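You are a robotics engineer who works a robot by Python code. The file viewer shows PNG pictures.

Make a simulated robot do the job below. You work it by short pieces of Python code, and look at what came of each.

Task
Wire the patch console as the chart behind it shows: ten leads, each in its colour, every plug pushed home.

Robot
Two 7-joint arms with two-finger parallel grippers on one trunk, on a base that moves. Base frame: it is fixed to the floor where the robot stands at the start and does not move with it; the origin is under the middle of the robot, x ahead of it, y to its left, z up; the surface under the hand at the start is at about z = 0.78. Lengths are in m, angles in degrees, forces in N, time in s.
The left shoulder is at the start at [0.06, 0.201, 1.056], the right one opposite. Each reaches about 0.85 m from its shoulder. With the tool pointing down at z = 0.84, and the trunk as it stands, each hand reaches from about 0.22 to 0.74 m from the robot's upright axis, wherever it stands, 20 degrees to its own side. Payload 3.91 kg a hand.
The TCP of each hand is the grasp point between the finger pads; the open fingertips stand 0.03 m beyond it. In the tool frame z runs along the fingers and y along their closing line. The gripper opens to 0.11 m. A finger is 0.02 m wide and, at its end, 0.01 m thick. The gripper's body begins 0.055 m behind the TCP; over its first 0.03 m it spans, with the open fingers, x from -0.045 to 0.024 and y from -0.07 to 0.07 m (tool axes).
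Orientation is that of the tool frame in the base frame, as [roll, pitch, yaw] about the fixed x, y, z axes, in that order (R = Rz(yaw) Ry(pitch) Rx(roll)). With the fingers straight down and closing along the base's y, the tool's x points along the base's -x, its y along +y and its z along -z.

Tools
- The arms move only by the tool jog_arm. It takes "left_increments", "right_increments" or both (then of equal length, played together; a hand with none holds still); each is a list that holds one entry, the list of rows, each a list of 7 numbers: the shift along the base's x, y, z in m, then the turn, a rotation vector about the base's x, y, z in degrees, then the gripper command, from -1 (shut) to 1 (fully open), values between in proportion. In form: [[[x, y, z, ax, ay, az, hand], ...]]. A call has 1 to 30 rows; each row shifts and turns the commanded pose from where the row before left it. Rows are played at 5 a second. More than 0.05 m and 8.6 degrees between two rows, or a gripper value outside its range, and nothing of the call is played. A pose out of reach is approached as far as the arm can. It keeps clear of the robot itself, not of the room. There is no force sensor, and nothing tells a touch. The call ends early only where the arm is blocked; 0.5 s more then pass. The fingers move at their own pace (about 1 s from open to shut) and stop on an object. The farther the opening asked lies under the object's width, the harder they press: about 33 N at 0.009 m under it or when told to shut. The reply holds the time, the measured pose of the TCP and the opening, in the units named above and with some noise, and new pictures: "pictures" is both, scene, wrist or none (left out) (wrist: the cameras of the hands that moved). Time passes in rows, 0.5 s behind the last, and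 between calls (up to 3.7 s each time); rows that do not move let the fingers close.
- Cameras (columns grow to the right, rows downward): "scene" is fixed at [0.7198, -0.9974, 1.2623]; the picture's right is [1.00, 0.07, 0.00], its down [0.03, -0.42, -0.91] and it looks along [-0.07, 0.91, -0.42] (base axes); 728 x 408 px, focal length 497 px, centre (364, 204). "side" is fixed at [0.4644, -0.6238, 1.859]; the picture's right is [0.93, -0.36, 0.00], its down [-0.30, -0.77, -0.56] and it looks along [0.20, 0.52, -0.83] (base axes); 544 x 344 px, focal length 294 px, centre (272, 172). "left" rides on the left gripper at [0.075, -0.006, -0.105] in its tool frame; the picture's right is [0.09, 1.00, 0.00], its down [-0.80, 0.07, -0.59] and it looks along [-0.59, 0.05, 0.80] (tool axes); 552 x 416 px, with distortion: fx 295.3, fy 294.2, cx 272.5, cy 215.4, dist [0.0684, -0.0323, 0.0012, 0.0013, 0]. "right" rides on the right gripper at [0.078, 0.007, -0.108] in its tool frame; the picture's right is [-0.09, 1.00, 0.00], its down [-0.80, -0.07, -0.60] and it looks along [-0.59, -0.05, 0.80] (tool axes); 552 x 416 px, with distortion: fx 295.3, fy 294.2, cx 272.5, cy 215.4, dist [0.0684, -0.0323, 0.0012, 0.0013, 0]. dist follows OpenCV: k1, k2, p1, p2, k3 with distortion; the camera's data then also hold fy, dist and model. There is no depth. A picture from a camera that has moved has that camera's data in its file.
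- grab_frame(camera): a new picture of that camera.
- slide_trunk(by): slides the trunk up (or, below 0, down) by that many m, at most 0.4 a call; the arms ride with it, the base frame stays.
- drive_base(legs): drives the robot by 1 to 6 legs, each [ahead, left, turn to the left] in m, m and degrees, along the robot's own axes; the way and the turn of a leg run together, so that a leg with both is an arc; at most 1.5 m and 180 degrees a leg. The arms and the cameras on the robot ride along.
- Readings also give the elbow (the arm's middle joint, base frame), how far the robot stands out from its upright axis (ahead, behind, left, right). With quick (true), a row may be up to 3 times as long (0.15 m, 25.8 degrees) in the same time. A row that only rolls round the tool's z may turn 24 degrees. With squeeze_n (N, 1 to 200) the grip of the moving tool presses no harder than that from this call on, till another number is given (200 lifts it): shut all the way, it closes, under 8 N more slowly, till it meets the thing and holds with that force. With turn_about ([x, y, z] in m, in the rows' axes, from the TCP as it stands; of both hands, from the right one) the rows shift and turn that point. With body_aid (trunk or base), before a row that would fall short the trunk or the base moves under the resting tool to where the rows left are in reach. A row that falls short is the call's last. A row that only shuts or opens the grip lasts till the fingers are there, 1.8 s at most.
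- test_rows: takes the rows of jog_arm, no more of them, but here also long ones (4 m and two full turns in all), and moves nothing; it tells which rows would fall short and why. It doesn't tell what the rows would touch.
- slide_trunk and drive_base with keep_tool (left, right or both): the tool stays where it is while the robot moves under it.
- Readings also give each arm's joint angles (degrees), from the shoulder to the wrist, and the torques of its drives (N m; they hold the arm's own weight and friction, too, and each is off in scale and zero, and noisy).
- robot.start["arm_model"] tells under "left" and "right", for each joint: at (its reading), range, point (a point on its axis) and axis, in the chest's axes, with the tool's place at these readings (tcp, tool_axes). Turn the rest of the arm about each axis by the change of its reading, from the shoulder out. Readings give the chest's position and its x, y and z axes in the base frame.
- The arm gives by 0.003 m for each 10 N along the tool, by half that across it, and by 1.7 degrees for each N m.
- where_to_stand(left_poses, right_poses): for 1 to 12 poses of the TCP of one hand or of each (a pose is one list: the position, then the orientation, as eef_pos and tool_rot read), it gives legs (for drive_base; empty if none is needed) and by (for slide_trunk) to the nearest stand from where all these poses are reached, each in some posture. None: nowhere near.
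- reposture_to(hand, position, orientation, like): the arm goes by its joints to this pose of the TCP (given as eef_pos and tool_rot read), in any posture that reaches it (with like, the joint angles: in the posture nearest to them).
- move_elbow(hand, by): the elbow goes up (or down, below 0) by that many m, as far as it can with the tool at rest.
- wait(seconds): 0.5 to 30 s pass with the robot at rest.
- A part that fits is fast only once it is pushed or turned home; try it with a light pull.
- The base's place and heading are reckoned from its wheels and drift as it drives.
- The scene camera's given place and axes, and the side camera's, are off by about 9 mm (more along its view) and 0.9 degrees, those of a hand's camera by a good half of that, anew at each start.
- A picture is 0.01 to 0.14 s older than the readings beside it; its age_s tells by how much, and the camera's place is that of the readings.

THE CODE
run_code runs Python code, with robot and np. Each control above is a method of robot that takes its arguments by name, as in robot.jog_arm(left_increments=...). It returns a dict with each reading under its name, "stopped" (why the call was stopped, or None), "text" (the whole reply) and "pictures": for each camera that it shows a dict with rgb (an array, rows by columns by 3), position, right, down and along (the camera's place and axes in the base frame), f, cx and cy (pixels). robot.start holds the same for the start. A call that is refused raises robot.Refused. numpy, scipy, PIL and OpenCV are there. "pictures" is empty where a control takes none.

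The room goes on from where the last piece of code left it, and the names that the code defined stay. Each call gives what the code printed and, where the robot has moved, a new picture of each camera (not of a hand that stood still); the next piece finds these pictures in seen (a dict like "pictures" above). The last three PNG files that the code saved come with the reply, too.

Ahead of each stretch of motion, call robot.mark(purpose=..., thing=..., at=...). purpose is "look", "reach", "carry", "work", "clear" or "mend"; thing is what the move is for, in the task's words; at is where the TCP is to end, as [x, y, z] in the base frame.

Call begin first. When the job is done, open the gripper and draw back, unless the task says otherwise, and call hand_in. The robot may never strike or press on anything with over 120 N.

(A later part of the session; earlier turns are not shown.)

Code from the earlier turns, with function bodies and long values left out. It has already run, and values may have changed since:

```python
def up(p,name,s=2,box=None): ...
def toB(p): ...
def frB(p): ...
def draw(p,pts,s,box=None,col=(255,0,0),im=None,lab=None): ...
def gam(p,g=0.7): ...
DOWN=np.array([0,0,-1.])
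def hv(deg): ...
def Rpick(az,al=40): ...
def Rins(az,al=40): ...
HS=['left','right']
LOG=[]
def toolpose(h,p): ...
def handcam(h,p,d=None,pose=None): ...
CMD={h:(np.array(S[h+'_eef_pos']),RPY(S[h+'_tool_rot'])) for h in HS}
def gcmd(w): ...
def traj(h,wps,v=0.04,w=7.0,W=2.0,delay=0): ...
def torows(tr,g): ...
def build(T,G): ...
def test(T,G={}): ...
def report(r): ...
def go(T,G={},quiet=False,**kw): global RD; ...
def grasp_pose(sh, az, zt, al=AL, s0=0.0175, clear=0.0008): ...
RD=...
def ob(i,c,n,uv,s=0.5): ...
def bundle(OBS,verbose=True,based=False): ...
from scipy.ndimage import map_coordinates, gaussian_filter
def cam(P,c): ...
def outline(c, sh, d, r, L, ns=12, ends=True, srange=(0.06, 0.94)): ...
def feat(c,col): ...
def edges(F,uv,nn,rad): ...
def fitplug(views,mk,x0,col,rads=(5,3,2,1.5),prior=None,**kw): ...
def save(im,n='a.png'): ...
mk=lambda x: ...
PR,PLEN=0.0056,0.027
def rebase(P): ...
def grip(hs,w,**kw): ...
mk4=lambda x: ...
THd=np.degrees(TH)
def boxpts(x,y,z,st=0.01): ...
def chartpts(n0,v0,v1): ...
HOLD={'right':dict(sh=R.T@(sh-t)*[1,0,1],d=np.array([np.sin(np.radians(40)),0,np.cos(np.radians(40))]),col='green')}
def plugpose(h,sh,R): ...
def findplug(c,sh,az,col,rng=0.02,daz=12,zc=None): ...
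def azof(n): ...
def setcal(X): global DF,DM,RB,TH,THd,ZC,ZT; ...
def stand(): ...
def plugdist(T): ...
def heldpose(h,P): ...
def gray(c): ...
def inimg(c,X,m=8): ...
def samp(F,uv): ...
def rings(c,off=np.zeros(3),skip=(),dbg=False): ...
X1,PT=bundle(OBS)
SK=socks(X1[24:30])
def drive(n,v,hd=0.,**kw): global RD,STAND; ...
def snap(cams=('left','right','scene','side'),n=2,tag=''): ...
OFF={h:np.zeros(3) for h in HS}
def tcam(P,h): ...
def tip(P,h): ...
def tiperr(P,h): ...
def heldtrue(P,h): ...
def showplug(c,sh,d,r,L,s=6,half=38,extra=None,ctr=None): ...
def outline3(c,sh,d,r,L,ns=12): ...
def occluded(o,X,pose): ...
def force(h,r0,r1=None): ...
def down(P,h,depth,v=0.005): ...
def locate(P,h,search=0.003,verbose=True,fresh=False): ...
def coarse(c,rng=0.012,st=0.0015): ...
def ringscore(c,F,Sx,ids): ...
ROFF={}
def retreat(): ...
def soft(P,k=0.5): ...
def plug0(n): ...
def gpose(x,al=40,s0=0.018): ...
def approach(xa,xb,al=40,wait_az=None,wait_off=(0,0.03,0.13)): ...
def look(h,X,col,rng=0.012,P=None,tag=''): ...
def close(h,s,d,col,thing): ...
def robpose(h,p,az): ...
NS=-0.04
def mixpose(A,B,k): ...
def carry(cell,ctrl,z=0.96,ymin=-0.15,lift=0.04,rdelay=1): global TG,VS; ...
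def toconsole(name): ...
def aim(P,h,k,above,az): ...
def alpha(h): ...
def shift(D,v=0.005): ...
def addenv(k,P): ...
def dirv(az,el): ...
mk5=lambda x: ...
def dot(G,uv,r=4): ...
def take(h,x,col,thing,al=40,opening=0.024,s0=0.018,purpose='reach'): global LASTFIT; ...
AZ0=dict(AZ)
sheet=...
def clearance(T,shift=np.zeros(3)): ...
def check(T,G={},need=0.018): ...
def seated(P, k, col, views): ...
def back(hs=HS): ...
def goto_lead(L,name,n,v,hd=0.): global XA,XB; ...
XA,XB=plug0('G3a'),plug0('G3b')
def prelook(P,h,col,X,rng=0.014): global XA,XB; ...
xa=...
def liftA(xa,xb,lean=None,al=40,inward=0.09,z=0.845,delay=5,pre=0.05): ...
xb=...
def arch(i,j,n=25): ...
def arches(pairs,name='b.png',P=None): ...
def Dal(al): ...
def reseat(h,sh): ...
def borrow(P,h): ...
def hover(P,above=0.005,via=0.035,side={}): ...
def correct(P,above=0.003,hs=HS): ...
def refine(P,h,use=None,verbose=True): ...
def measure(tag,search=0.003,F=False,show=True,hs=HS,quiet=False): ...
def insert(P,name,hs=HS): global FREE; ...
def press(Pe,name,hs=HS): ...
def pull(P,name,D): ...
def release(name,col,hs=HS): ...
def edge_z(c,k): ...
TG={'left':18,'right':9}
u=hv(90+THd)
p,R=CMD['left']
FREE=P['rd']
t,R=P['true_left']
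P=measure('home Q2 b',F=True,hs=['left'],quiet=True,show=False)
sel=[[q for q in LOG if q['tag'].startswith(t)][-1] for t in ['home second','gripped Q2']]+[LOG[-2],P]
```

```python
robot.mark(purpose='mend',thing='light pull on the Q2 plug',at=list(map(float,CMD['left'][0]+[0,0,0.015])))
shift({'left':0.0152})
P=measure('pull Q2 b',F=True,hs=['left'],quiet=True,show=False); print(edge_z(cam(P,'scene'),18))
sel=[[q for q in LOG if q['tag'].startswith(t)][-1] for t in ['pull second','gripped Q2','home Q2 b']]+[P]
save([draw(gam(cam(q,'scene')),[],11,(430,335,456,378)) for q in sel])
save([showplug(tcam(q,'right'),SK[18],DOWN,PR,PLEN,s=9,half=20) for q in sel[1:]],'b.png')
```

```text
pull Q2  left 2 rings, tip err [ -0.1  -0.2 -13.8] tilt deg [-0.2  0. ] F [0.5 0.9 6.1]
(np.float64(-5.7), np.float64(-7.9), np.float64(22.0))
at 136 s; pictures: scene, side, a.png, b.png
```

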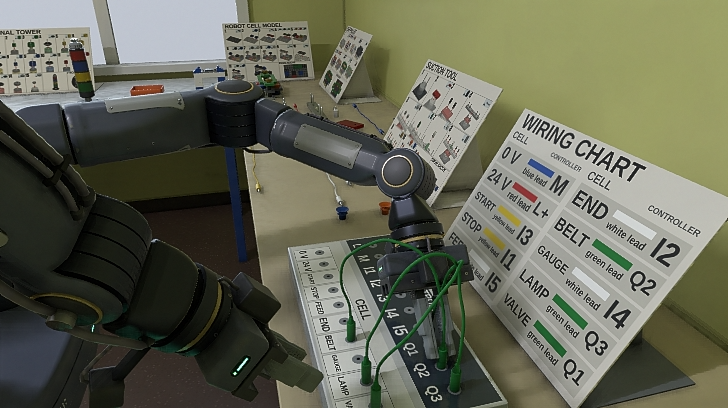

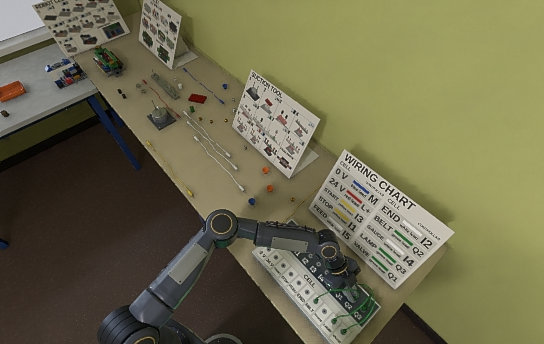

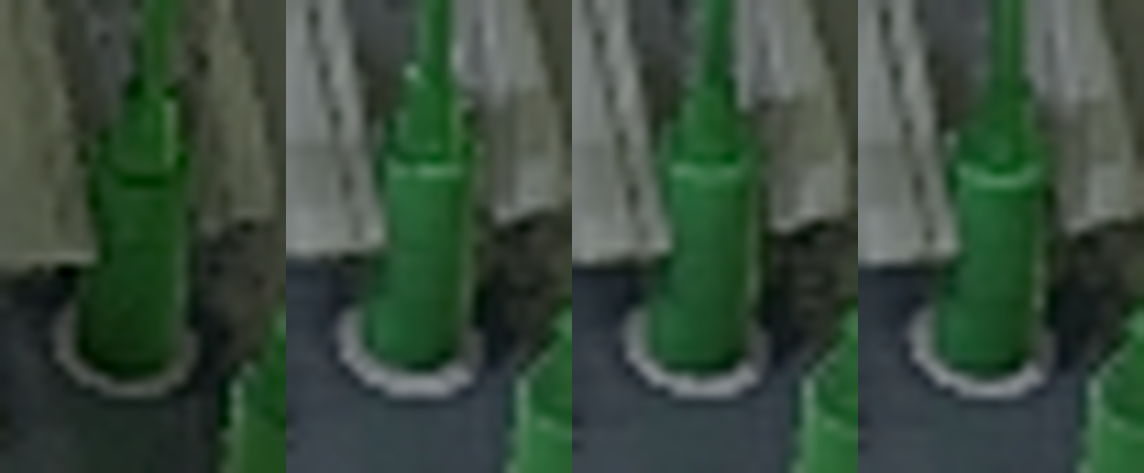

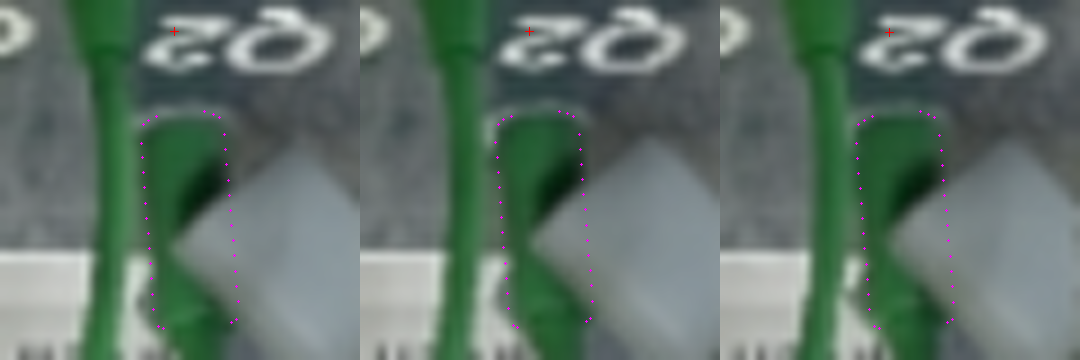

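```python
robot.mark(purpose='clear',thing='let go of the Q2 plug',at=list(map(float,CMD['left'][0]+u*0.15+[0,0,0.08])))
shift({'left':-0.0038}); print(force('left',FREE))
grip('left',0.024,quiet=True)
p,R=CMD['left']
go({'left':traj('left',[(p+u*0.07+[0,0,0.004],R,0.018),(p+u*0.15+[0,0,0.08],R,0.035)])},{'left':[gcmd(.024)]*5+[gcmd(.026)]})
FROZEN=set(); HOLDING=HS; AZ=dict(AZ0)
P=snap(tag='done Q2',n=5); soft(P); print([tuple(map(float,edge_z(cam(P,'scene'),k))) for k in (17,18,19)])
```

```text
[1.3 1.4 0.6]
t 139.8 10 rows
left err mm [-1.1 -1.6 -0.3] deg [ 0.3 -0.1 -0.1] gap 0.0254 q [ 28.  72.  67.  67. -46.  68. -63.]
right err mm [ 0.3  1.1 -0.4] deg [ 0.1 -0.1  0.2] gap 0.0255 q [ -2.  16.  -1. 140.  17. -16. -41.]
[(-5.4, -7.6, 21.8), (-5.2, -7.9, 22.1), (-5.8, -8.2, 21.5)]
at 140 s; pictures: scene, left, side
```

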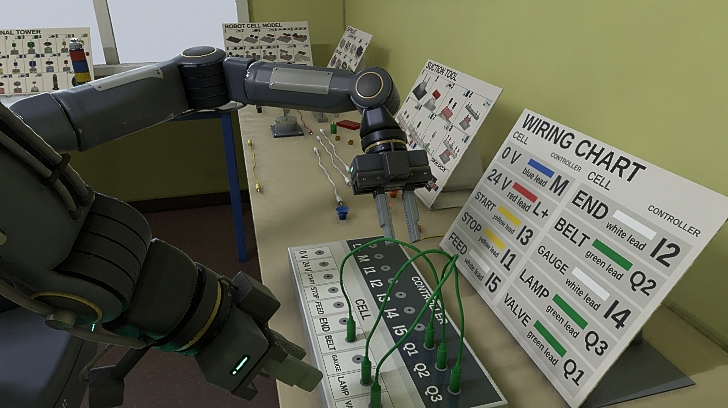

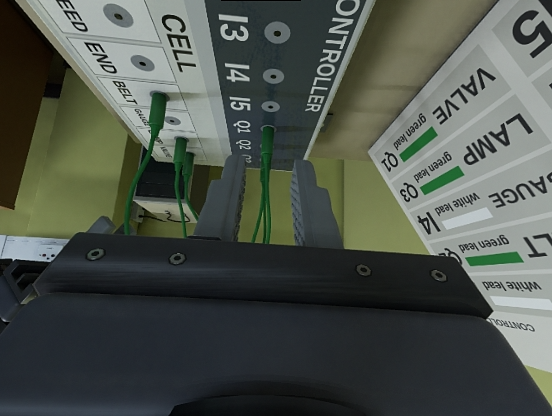

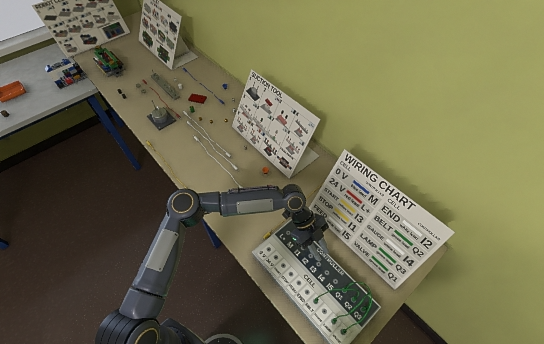

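```python
def firsthalf(L,name,n,v,col,pl_h=None,**kw):
    global P,xa,xb
    P=goto_lead(L,name,n,v)
    if pl_h: prelook(P,pl_h,col,XA.copy())
    T=approach(XA,XB,**kw)
    if not check(T): raise RuntimeError('path')
    robot.mark(purpose='reach',thing='right plug of the '+name,at=list(map(float,gpose(XA)[0])))
    go(T,{h:gcmd(0.026) for h in HS})
    P,xa,e,im1=look('right',XA,col,0.016,tag='pre '+L+'a'); soft(P)
    XB[:2]+=xa[:2]-XA[:2]
    _,xb,e2,im2=look('left',XB,col,P=P)
    save([im1,im2])
firsthalf('W1','first white lead',-0.02,0.0,'white')
```

```text
leg [0.025 0.643 0.   ] t 143.5 stopped None at [-0.021  -0.0122  0.    ] 0.23
left err mm [-4.3 -0.8 -0.2] deg [ 0.1 -0.1 -0. ] gap 0.0254 q [ 28.  72.  67.  67. -46.  68. -63.]
right err mm [-4.7  1.2 -0.4] deg [ 0.  -0.2 -0.2] gap 0.0255 q [ -2.  16.  -1. 140.  17. -16. -42.]
{'hands': (0.09, 19)}
19 rows: every row is in reach
t 148.1 19 rows
left err mm [-1.7  0.5  1. ] deg [-0.2 -0.2  0.1] gap 0.0254 q [ 26.  56.  53.  71. -62.  82. -63.]
right err mm [ 3.5 -0.  -1.4] deg [0.2 0.1 0.3] gap 0.0255 q [-44.  91. -60.  56.  -1.  76. -67.]
right plug [  0.5772   0.0384 -71.6031   0.0059   0.027 ] rms 0.12 moved mm [ 2.2 10.8]
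left plug [  0.4546   0.4165 108.3121   0.0059   0.0255] rms 0.13 moved mm [-0.2 -0.2]
at 148 s; pictures: scene, right, left, side, a.png
```

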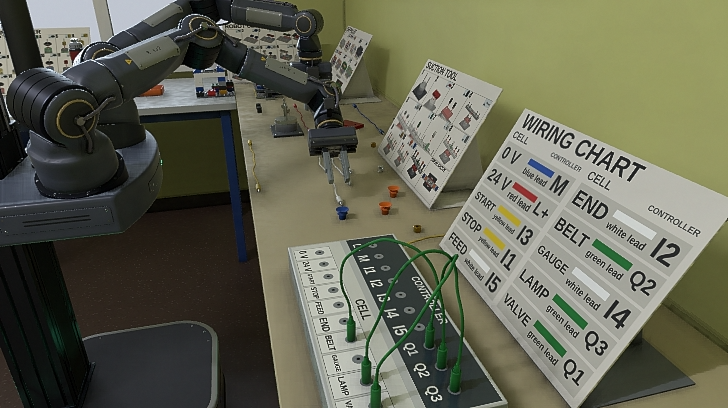

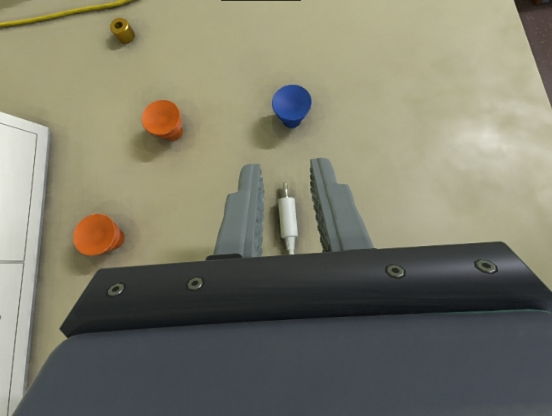

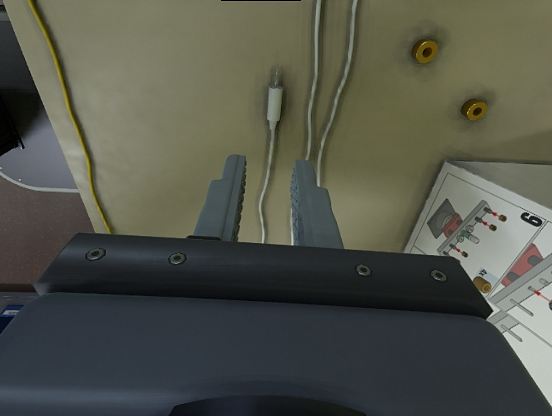

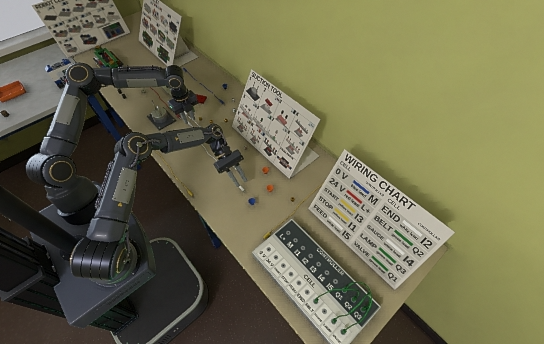

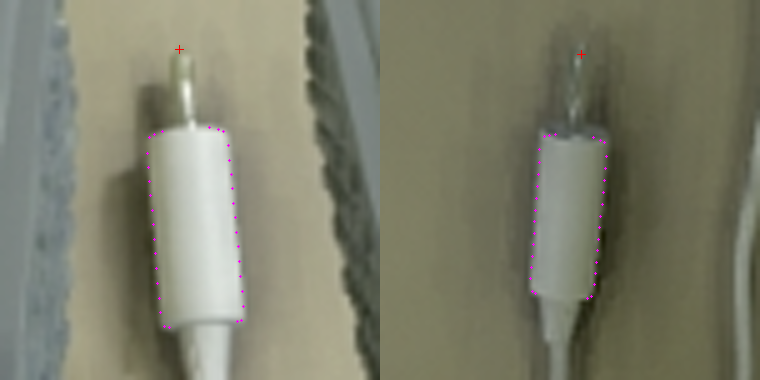

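```python
def secondhalf(name,col,al=40,alr=40,opening=0.024,**kw):
    global P,xb
    im1=take('right',xa,col,'right plug of the '+name,al=alr,opening=opening,s0=0.018 if alr<43 else 0.019)
    T=liftA(xa,xb,al=al,**kw)
    if not check(T): raise RuntimeError('path')
    robot.mark(purpose='reach',thing='left plug of the '+name,at=list(map(float,gpose(xb)[0])))
    go(T)
    P,xb,e,im2=look('left',xb,col,0.02,tag='pre b '+name); soft(P); save([im1,im2]); clearance({'left':[gpose(xb,al)]})
secondhalf('first white lead','white')
```

```text
right before closing: ahead of corner 19.0, above corner 6.2, side -1.9 mm, daz -0.4, size 5.9 x 27.3, rms 0.08
gap 0.0106
right seat mm [ 7.9  0.1 40. ] change [ 0.5  0.1 -1.1] tilt [ 0.4 -0.2] pts [34] rms 0.22
{'r-bench': (0.037, 0), 'hands': (0.075, 16)}
16 rows: every row is in reach
t 155.0 16 rows
left err mm [-0.8  0.1 -1.1] deg [ 0.   0.3 -0.1] gap 0.0254 q [  1.  73.  25.  66. -89.  97. -41.]
right err mm [ 1.8  0.2 -0.4] deg [-0.1 -0.   0.2] gap 0.0106 q [  -8.   53.  -15.   84.   46.   45. -112.]
left plug [  0.4524   0.4198 111.0177   0.0059   0.0272] rms 0.08 moved mm [-0.9  3.8]
{'l-bench': (0.036, 0), 'hands': (0.076, 0)}
at 155 s; pictures: scene, right, left, side, a.png
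```

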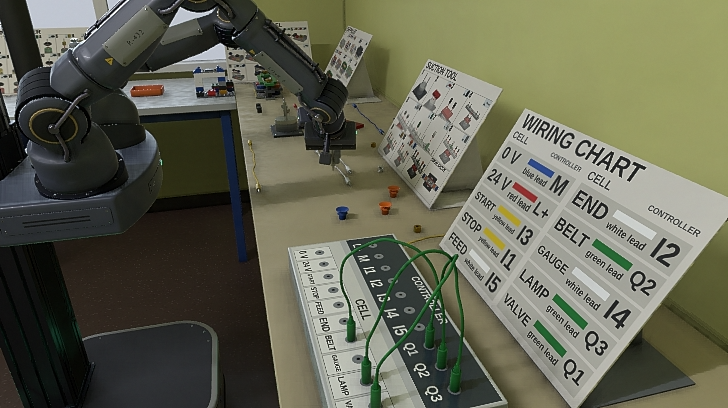

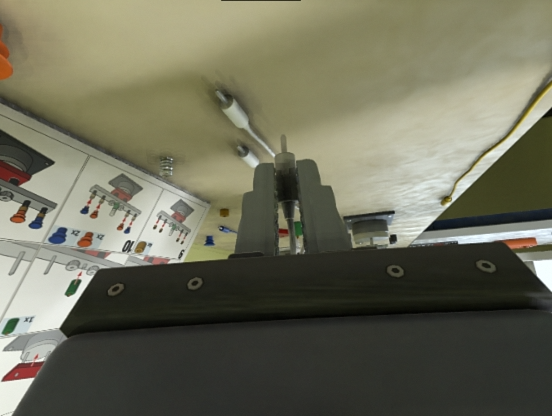

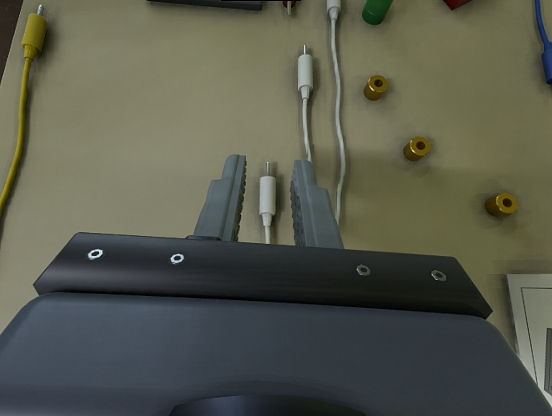

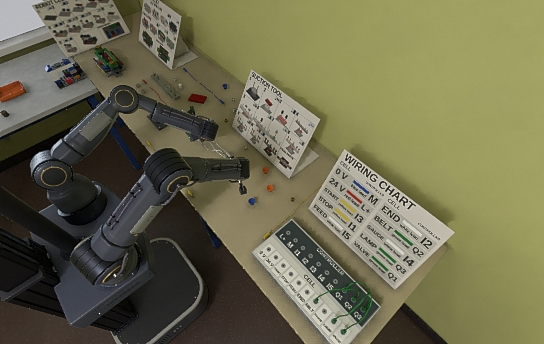

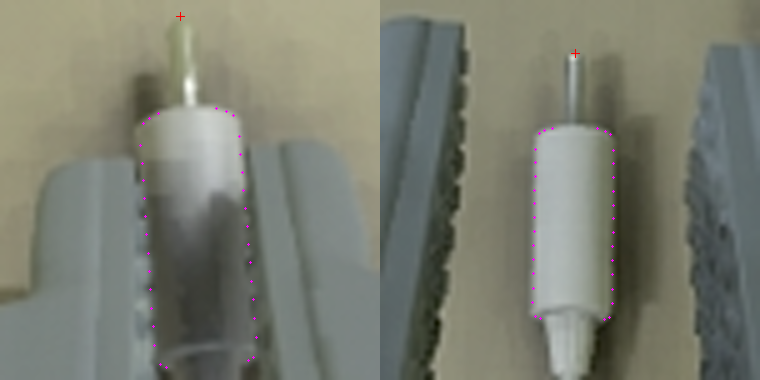

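```python
_feat,_edges=feat,edges
def edges(F,uv,nn,rad):
    if F.ndim==2: return _edges(F,uv,nn,rad)
    ts=np.arange(-rad,rad+.01,.1); pts=uv[:,None]+nn[:,None]*ts[None,:,None]; tg=nn[:,::-1]*[1,-1]; g=0
    for j in range(3):
        pr=sum(map_coordinates(F[...,j],[(pts[...,1]+k*tg[:,1:]),(pts[...,0]+k*tg[:,:1])],order=3,mode='nearest') for k in(-.7,0,.7))/3
        g=g+(np.gradient(gaussian_filter(pr,(0,4)),axis=1)*10)**2
    g=np.sqrt(g); gw=g*np.exp(-(ts/(1.0*rad))**2); k=gw.argmax(1)
    return uv+nn*ts[k][:,None],g[np.arange(len(k)),k]
def feat(c,col):
    if col=='any': return c['rgb'].astype(np.float32)
    return _feat(c,col)
_close=close
def close(h,s,d,col,thing): return _close(h,s,d,'any' if col=='white' else col,thing)
HOLD['right']['col']='any'; reseat('right',(7.5,0,40.9))
ODO=np.array([OFF['left'][0]+OFF['right'][0],OFF['left'][1]+OFF['right'][1],0])/2; print(toB(ODO))
def plug0(n):
    az=azof(n); p=PT['p'+n]+hv(az)*PLEN/2-ODO; return np.r_[p[:2],az]
def toconsole(name):
    global ODO
    robot.mark(purpose='carry',thing=name,at=list(map(float,SK[TG['left']]+[0,0,0.16])))
    o=toB(ODO); drive(NS-o[0],VS-o[1])
    P=snap(tag='at console '+name,n=2); soft(P,0.8)
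    for h in HS: ROFF[h]=np.zeros(3); OFF[h]=ODO.copy(); locate(P,h,0.014,fresh=True)
    for h in HS:
        if len(P['rings_'+h])<2: borrow(P,h)
    ODO=(OFF['left']+OFF['right'])/2*[1,1,0]
    if all(len(P['rings_'+h])>=3 for h in HS):
        for h in HS: refine(P,h)
    for h in HS: print(h,'tip',tiperr(P,h).round(1))
    return P
im=take('left',xb,'white','left plug of the first white lead',opening=0.022)
NAME='first white lead (FEED to I5)'
T=carry(4,6); ok=check(T); plugdist(T); print(VS)
if ok:
    robot.mark(purpose='carry',thing=NAME,at=list(map(float,T['left'][-1][0])))
    go(T); P=toconsole(NAME); sheet(P)
```

```text
[-0.0077 -0.0064  0.    ]
left before closing: ahead of corner 16.2, above corner 6.1, side 1.1 mm, daz -0.4, size 5.9 x 27.0, rms 0.12
gap 0.0106
left seat mm [ 5.6  0.3 37.7] change [ 0.   0.3 -1.1] tilt [ 0. -0.] pts [34] rms 0.26
{'l-bench': (0.036, 0), 'hands': (0.066, 17)}
17 rows: every row is in reach
cable span [0.28 0.28 0.28 0.26 0.25 0.23 0.21 0.19 0.17 0.16 0.15 0.14 0.13 0.12 0.11 0.11 0.11 0.11]
-0.5224399461136494
t 161.3 17 rows
left err mm [ 1.2 -1.6 -1.1] deg [-0.1 -0.1 -0. ] gap 0.0106 q [ 12.  73.  69.  64. -52.  64. -46.]
right err mm [-0.1 -0.4 -1.3] deg [-0.3  0.   0.2] gap 0.0106 q [-69.  33. -56. 123.  69.   6. -64.]
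leg [-0.012 -0.504  0.   ] t 164.7 stopped None at [-0.0283 -0.5334  0.    ] 0.93
left err mm [ 2.4 -3.6 -0.8] deg [-0.1 -0.  -0.1] gap 0.0106 q [ 12.  73.  69.  64. -52.  64. -46.]
right err mm [ 0.6 -3.6 -1.4] deg [ 0.1  0.  -0. ] gap 0.0106 q [-67.  32. -54. 124.  69.   6. -65.]
left [7, 16] rms px 0.01 shift mm [-6.6 -3.7  0.2] deg [ 0.   -0.02 -0.54] sd [1.1 0.7 0.8]
right [0, 10, 11, 12, 13, 14, 15, 16] rms px 0.07 shift mm [-3.8 -2.9 -1.7] deg [-0.25  0.03 -0.68] sd [0.7 0.6 0.3]
left tip [  6.8  60.8 118.6]
right tip [ -4.2   3.8 118.2]
at 165 s; pictures: scene, right, left, side, a.png
```

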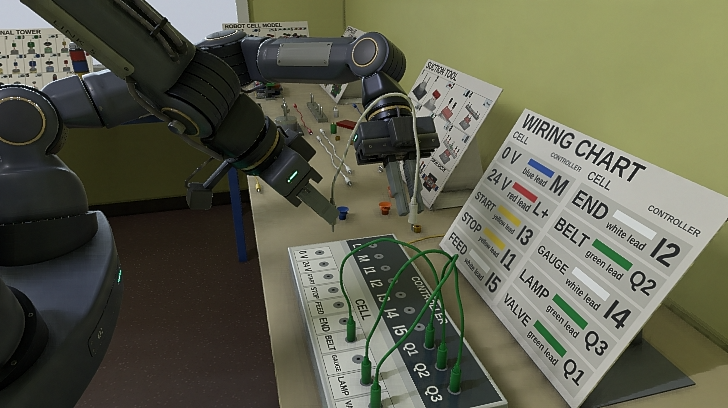

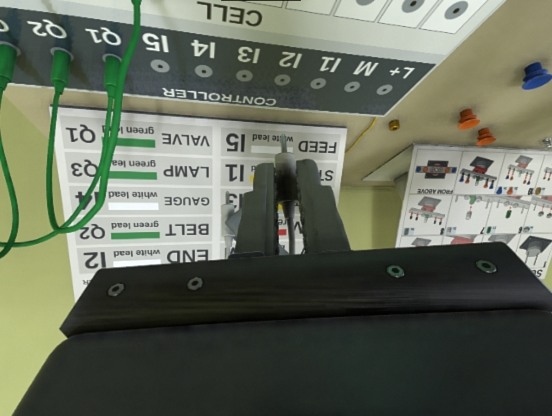

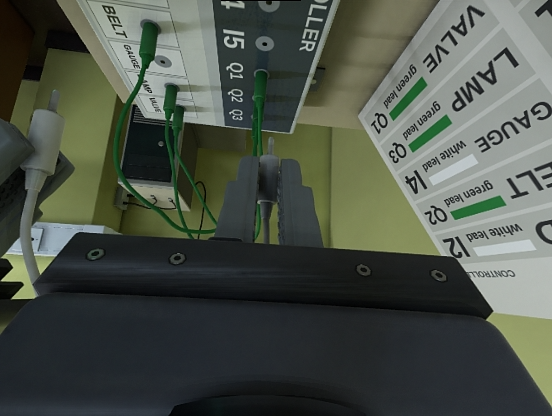

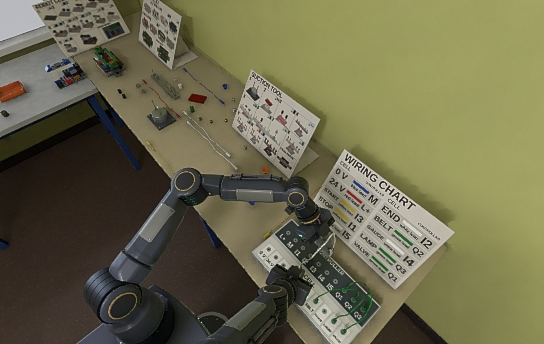

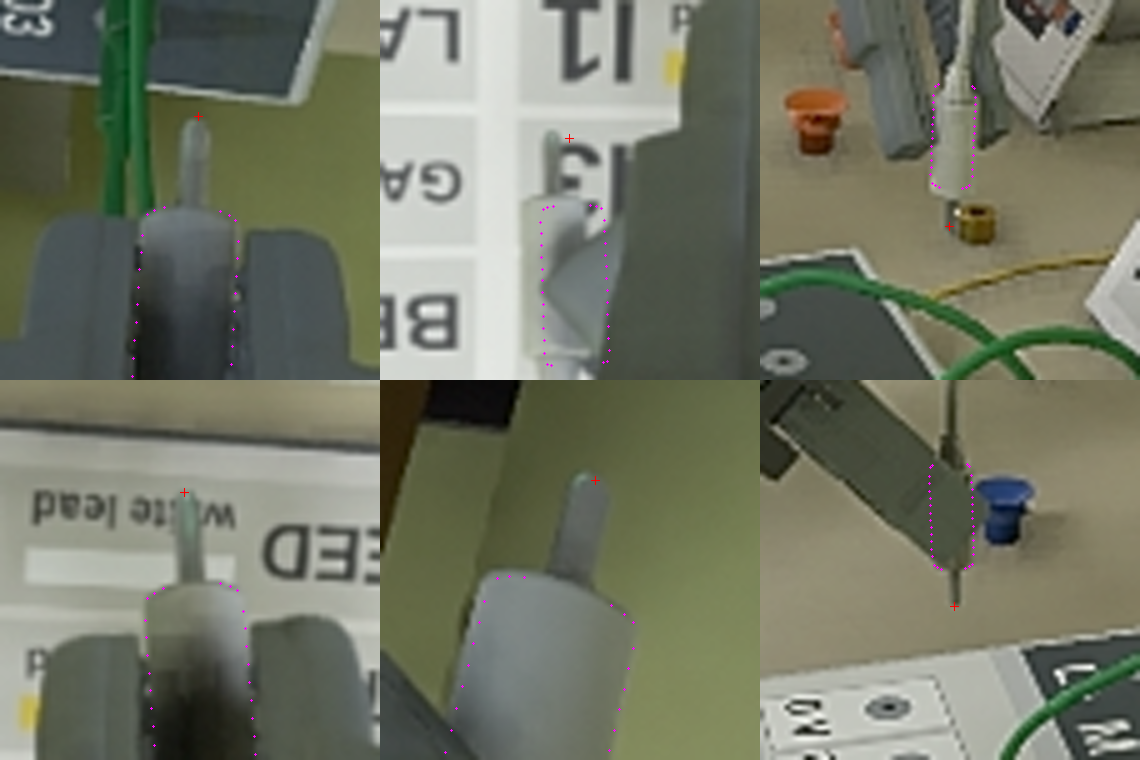

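```python
reseat('left',(4.5,0.1,39.9))
T=hover(P,0.006)
if check(T):
    robot.mark(purpose='carry',thing=NAME,at=list(map(float,T['left'][-1][0])))
    go(T); FROZEN={'right'}; P=measure('hover W1',0.005,show=False); sheet(P,s=6,half=32)
```

```text
{'hands': (0.044, 9)}
9 rows: every row is in reach
t 167.0 9 rows
left err mm [ 0.5 -0.5  0.8] deg [-0.1 -0.1  0.2] gap 0.0106 q [  8.  85.  62.  63. -57.  53. -45.]
right err mm [ 2.  -1.6 -2. ] deg [-0.1  0.1  0.3] gap 0.0106 q [-16.  40.  -0. 126.  34. -26. -44.]
left [5, 7, 15, 16] rms px 0.06 shift mm [-6.3 -3.4  1.5] deg [ 0.12 -0.02 -0.44] sd [0.1 0.2 0.1]
right [0, 1, 2, 3, 4, 5, 7, 10, 11, 12, 15, 16] rms px 0.08 shift mm [-4.  -3.   0.6] deg [-0.19 -0.03 -0.71] sd [0.1 0.1 0.1]
left seat mm [ 4.   0.2 40.4] change [-0.5  0.1  0.5] tilt [-0.1  0.1] pts [34, 15] rms 0.24
    hover W1 left 4 rings, tip err [-0.9 -1.1  7.5] tilt deg [-0. -0.]
    hover W1 right 12 rings, tip err [ 0.5 -0.7  8. ] tilt deg [-0. -0.]
at 167 s; pictures: scene, right, left, side, a.png
```

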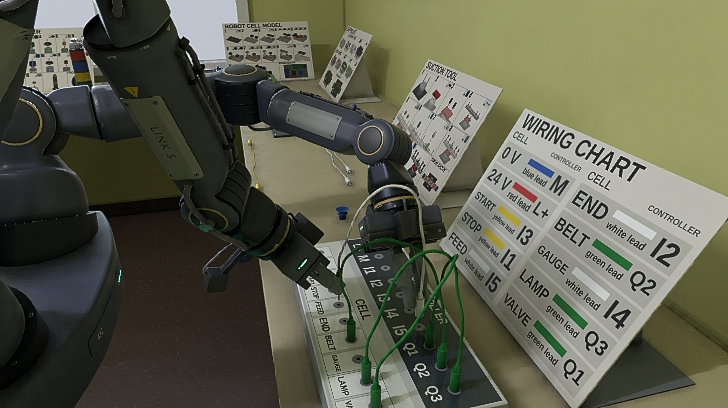

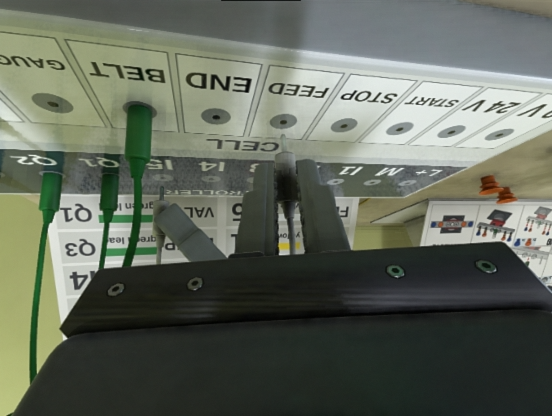

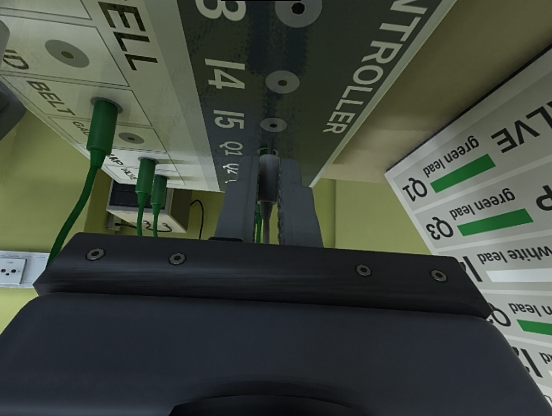

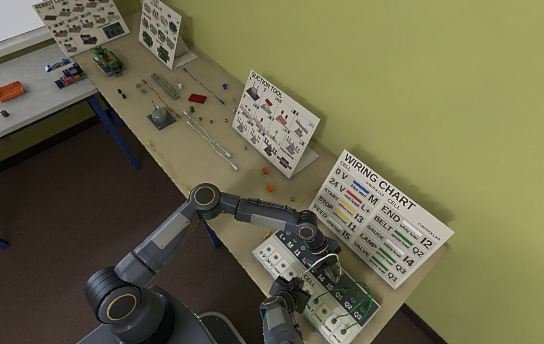

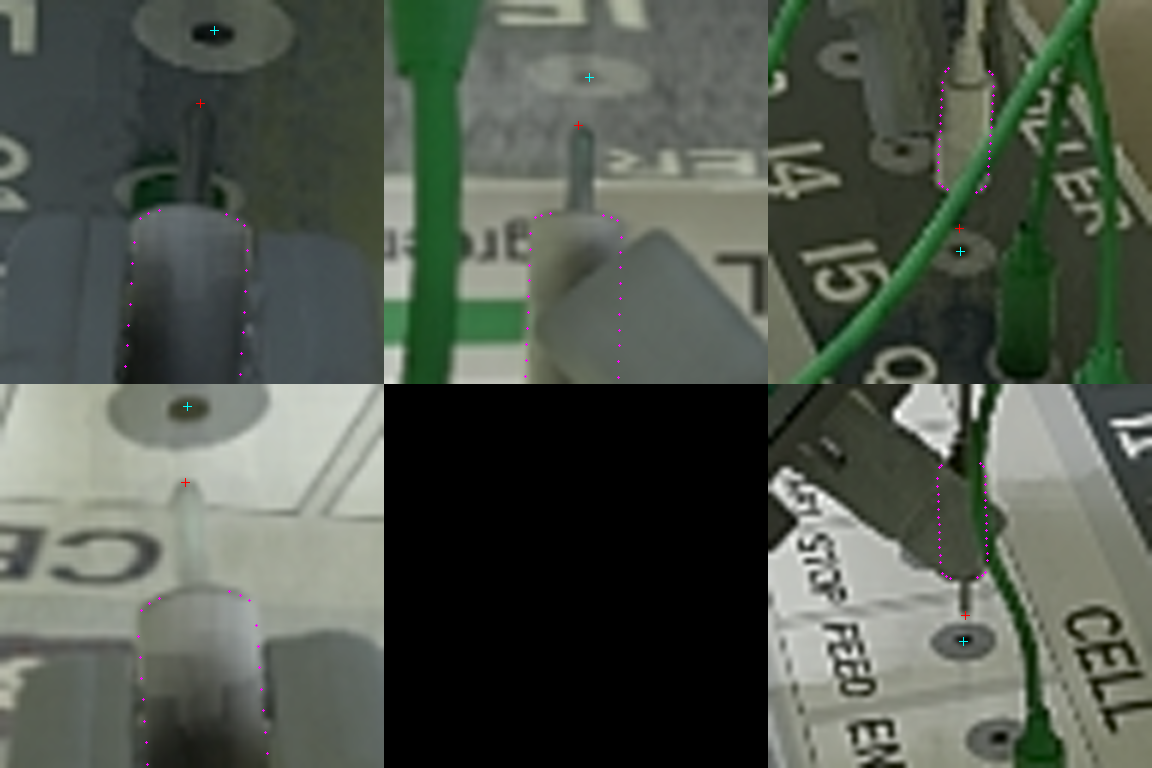

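```python
reseat('left',(4.25,0.1,40.1)); FROZEN=set(HS)
P=insert(P,NAME)
```

```text
entered  left 4 rings, tip err [-0.1 -0.3 -4.5] tilt deg [ 0. -0.] F [ 0.2  0.  -2.9]
    entered  right 9 rings, tip err [-0.2 -0.  -5.5] tilt deg [ 0.2 -0.1] F [-0.8  0.7 -2.4]
    home fir left 4 rings, tip err [  0.1  -0.7 -14. ] tilt deg [ 0.2 -0.8] F [  1.2  -0.5 -16.5]
    home fir right 8 rings, tip err [  0.1   0.2 -13.7] tilt deg [ 1.  -0.1] F [  1.3   5.  -19.1]
    pull fir left 4 rings, tip err [  0.   -0.5 -13.9] tilt deg [-0.3 -0.1] F [ 2.1  1.1 -0.4]
    pull fir right 8 rings, tip err [  0.1   0.2 -13.7] tilt deg [ 0.1 -0.1] F [-5.   0.2  5.1]
at 171 s; pictures: scene, right, left, side, a.png
```

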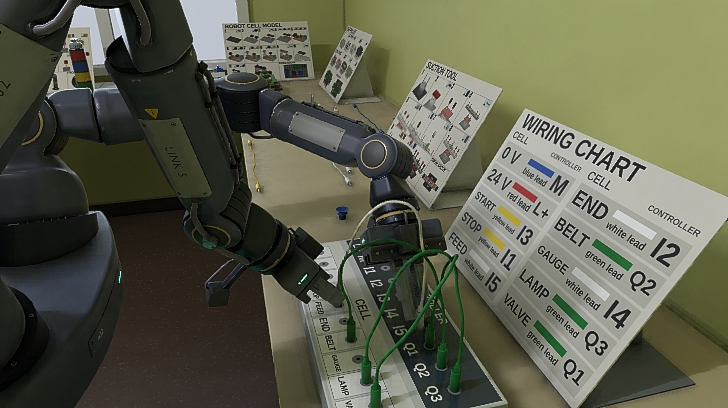

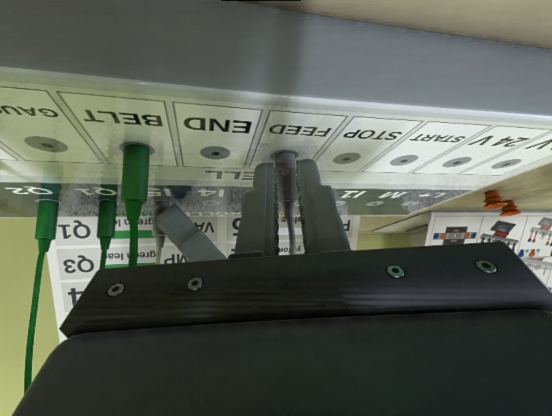

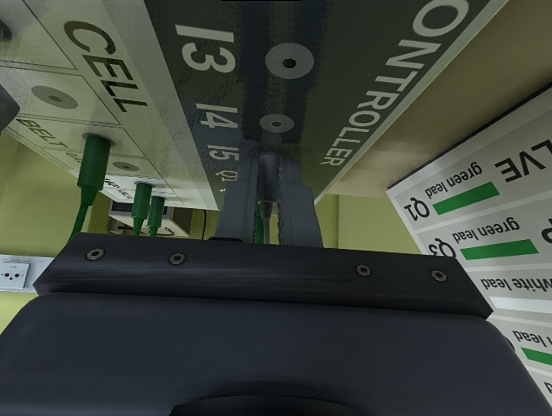

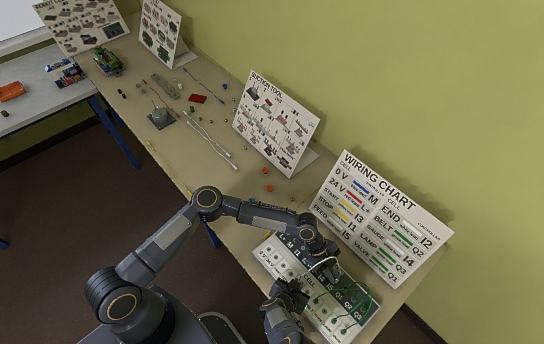

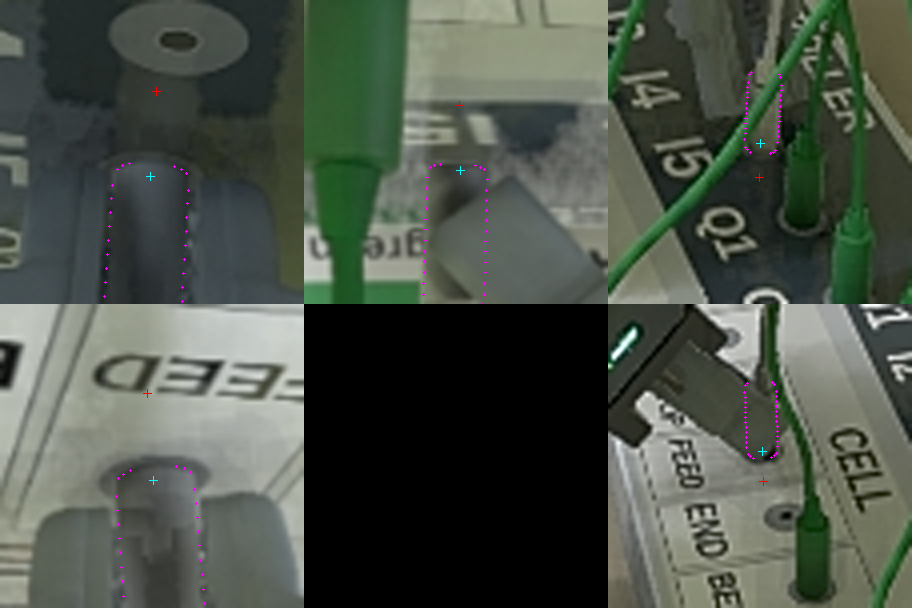

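```python
P=pull(P,NAME,{'left':0.0016})
def press(Pe,name,hs=HS):
    over={'left':0.0085,'right':0.0068}
    shift({h:-(0.0136+tiperr(Pe,h)[2]*1e-3+over[h]) for h in hs})
    P=measure('home '+name,F=True,show=False,hs=hs,quiet=True)
    if any(tiperr(P,h)[2]>-13.0 for h in hs): sheet(P,s=5); raise RuntimeError('not home')
    return pull(P,name,{h:over[h]+{'left':0.0037,'right':0.0016}[h] for h in hs})
def release(name,col,hs=HS):
    robot.mark(purpose='clear',thing='let go of the '+name,at=list(map(float,CMD[hs[0]][0]+hv(AZ[hs[0]]+THd)*0.13+[0,0,0.08])))
    shift({h:{'left':-0.0038,'right':-0.0025}[h] for h in hs}); print('relaxed F',[force(h,FREE) for h in hs])
    grip(list(hs),0.022,quiet=True)
    P=snap(tag='opened '+name,n=2)
    for h in HS: locate(P,h,verbose=False)
    g=[seated(P,TG[h],col,[tcam(P,h)]) for h in hs]; print('seated gap mm',g)
    save([showplug(gam(tcam(P,h)),SK[TG[h]],DOWN,PR,PLEN,s=4) for h in hs],'b.png')
    return P,max(g)<1.0
def back(hs=HS):
    T={}
    for h in hs:
        p,R=CMD[h]; u=hv(AZ[h]+THd)
        T[h]=traj(h,[(p+u*0.06+[0,0,0.005],R,0.02),(p+u*0.13+[0,0,0.08],R,0.035)] if h=='left' else [(p+u*0.04+[0,0,0.008],R,0.02),(p+u*0.075+[0,0,0.08],R,0.025)])
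    go(T,{h:[gcmd(.022)]*4+[gcmd(.026)] for h in hs})
def finish(name,col):
    global P,FROZEN
    P,ok=release(name,col)
    if not ok: raise RuntimeError('seat')
    back(); FROZEN=set()
    P=snap(tag='done '+name,n=3); soft(P)
    for h in HS: locate(P,h,0.005,verbose=False)
    print('after',[[seated(P,TG[g],col,[tcam(P,h)]) for g in HS] for h in HS])
finish(NAME,'any')
```

```text
pull fir left 4 rings, tip err [  0.1  -0.5 -13.8] tilt deg [-0.3  0.2] F [1.4 0.9 3.2]
relaxed F [array([-0.1,  1.8, -2.9]), array([-2.6,  0.8, -2.2])]
seated gap mm [np.float64(0.7), np.float64(-1.3)]
t 175.3 8 rows
left err mm [ 0.9 -1.5  0.6] deg [-0.  -0.  -0.2] gap 0.0256 q [ 24.  74.  68.  73. -52.  62. -52.]
right err mm [0.3 0.1 0.5] deg [-0.  -0.2  0.2] gap 0.0258 q [-23.  22.  -3. 140.  45. -24. -51.]
after [[np.float64(0.6), np.float64(0.3)], [np.float64(0.9), np.float64(-1.8)]]
at 175 s; pictures: scene, right, left, side, a.png, b.png
```

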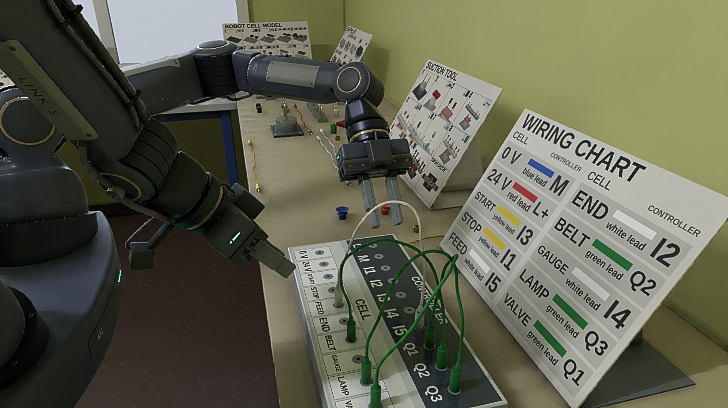

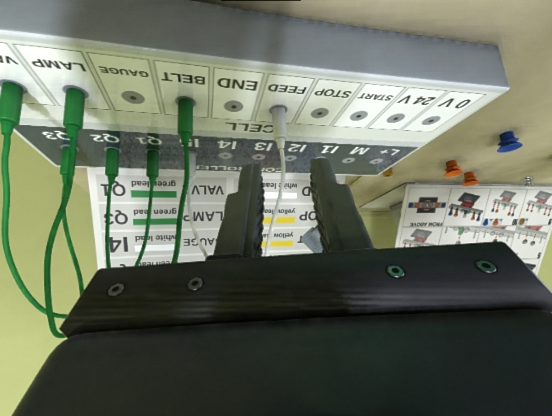

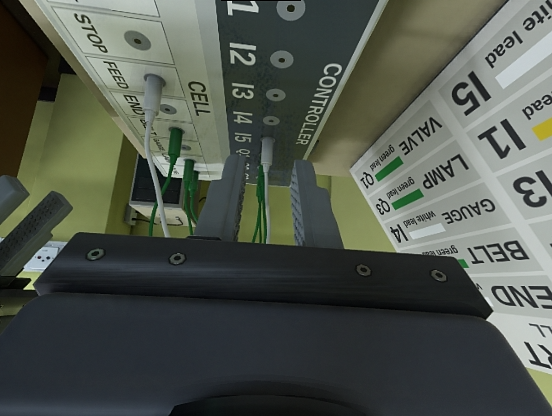

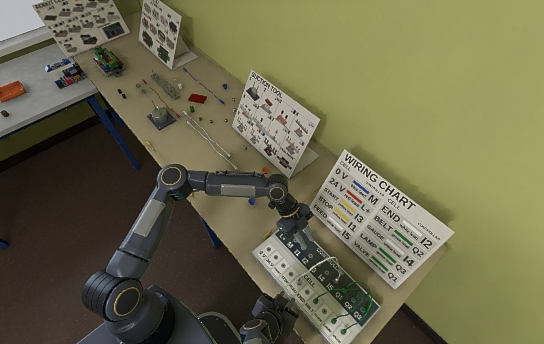

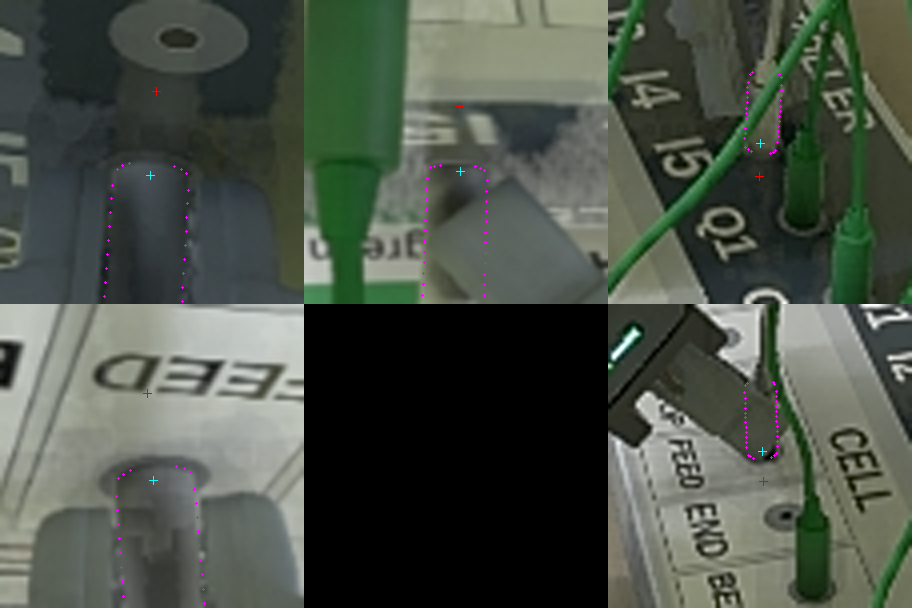

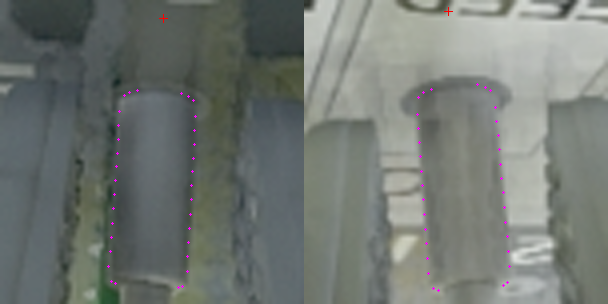

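```python
def goto_lead(L,name,n,v,hd=0.):
    global XA,XB
    XA,XB=plug0(L+'a'),plug0(L+'b'); o=toB(ODO)
    robot.mark(purpose='reach',thing=name,at=list(map(float,gpose(XA)[0])))
    drive(n-o[0],v-o[1],hd)
    P=snap(tag='at '+L,n=2); soft(P,0.8); return P
_approach=approach
def approach(xa,xb,al=40,wait_off=(-0.02,0.03,0.14)): return _approach(xa,xb,al,None,wait_off)
ODO=(OFF['left']+OFF['right'])/2*[1,1,0]
firsthalf('W2','second white lead',0.01,0.11,'white')
```

```text
leg [ 0.049  0.648 -0.934] t 179.0 stopped None at [0.016  0.1217 0.    ] 0.13
left err mm [ 0.8 -2.5  0.8] deg [-0.  -0.1 -0.5] gap 0.0256 q [ 24.  73.  68.  73. -52.  62. -52.]
right err mm [ 1.9 -1.9 -1.3] deg [ 0.  -0.  -0.3] gap 0.0258 q [-23.  22.  -3. 140.  45. -24. -51.]
{'hands': (0.094, 18)}
19 rows: every row is in reach
t 184.5 19 rows
left err mm [ 1.9 -1.9  1. ] deg [-0.1  0.1 -0.1] gap 0.0256 q [ 27.  54.  56.  77. -62.  82. -54.]
right err mm [ 1.9  0.7 -1.2] deg [ 0.1  0.2 -0. ] gap 0.0258 q [-41.  88. -54.  57. -10.  72. -66.]
right plug [  0.5864   0.1532 -68.94     0.0059   0.0265] rms 0.09 moved mm [-2.8  4.1]
left plug [  0.4439   0.5263 110.8173   0.0058   0.0252] rms 0.19 moved mm [-0.9  0.8]
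at 185 s; pictures: scene, right, left, side, a.png
```

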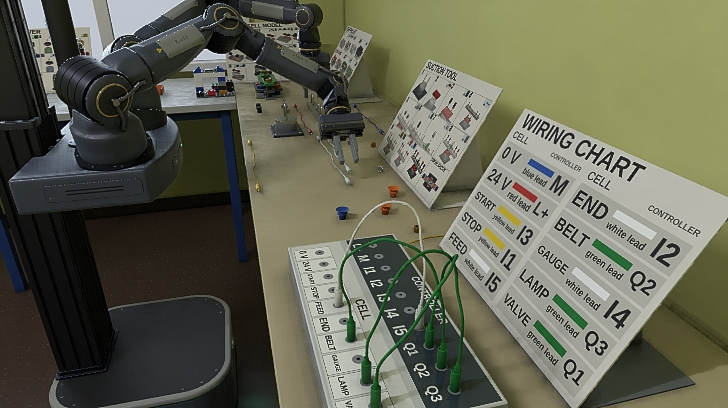

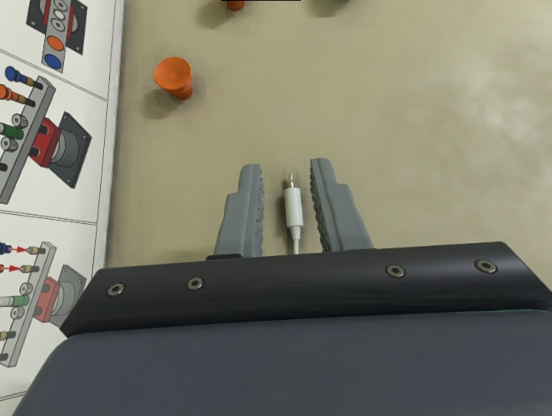

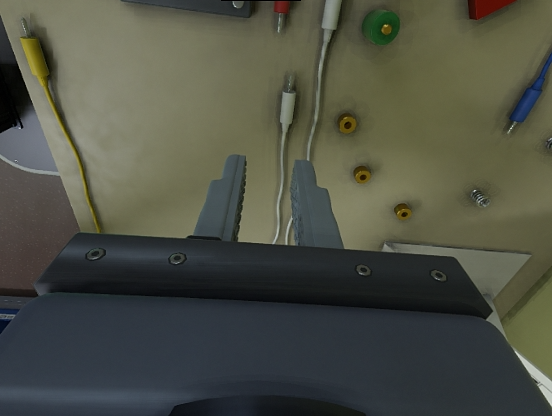

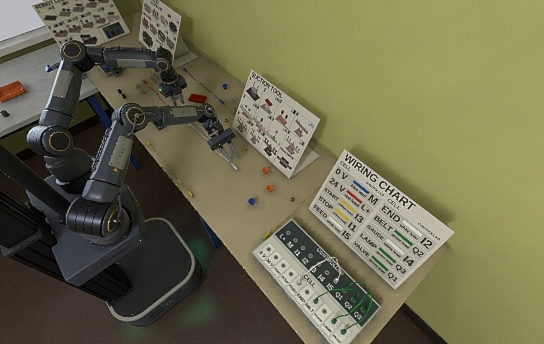

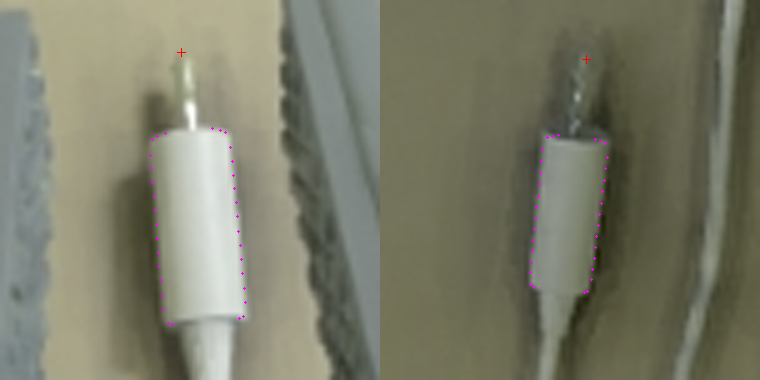

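```python
secondhalf('second white lead','white')
c=cam(P,'left'); up(gam(c),'b.png',5,(215,140,345,250))
```

```text
right before closing: ahead of corner 17.2, above corner 5.3, side -0.8 mm, daz 0.1, size 6.0 x 27.2, rms 0.10
gap 0.0108
right seat mm [ 6.7  0.1 39. ] change [ 1.1  0.1 -1.1] tilt [-0.  -0.3] pts [34] rms 0.27
{'r-bench': (0.036, 0), 'hands': (0.077, 16)}
16 rows: every row is in reach
t 192.0 16 rows
left err mm [ 0.6 -0.   2.6] deg [-0.3  0.1  0. ] gap 0.0256 q [ -0.  75.  28.  65. -88. 101. -38.]
right err mm [-0.   1.3  1.1] deg [-0.2  0.   0. ] gap 0.0107 q [   0.   53.   -6.   80.   35.   47. -109.]
left plug [  0.4398   0.5323 111.5782   0.0059   0.0271] rms 0.08 moved mm [-1.9  7.1]
{'l-bench': (0.036, 0), 'l-spacer': (0.046, 0), 'hands': (0.079, 0)}
at 192 s; pictures: scene, right, left, side, a.png, b.png
```

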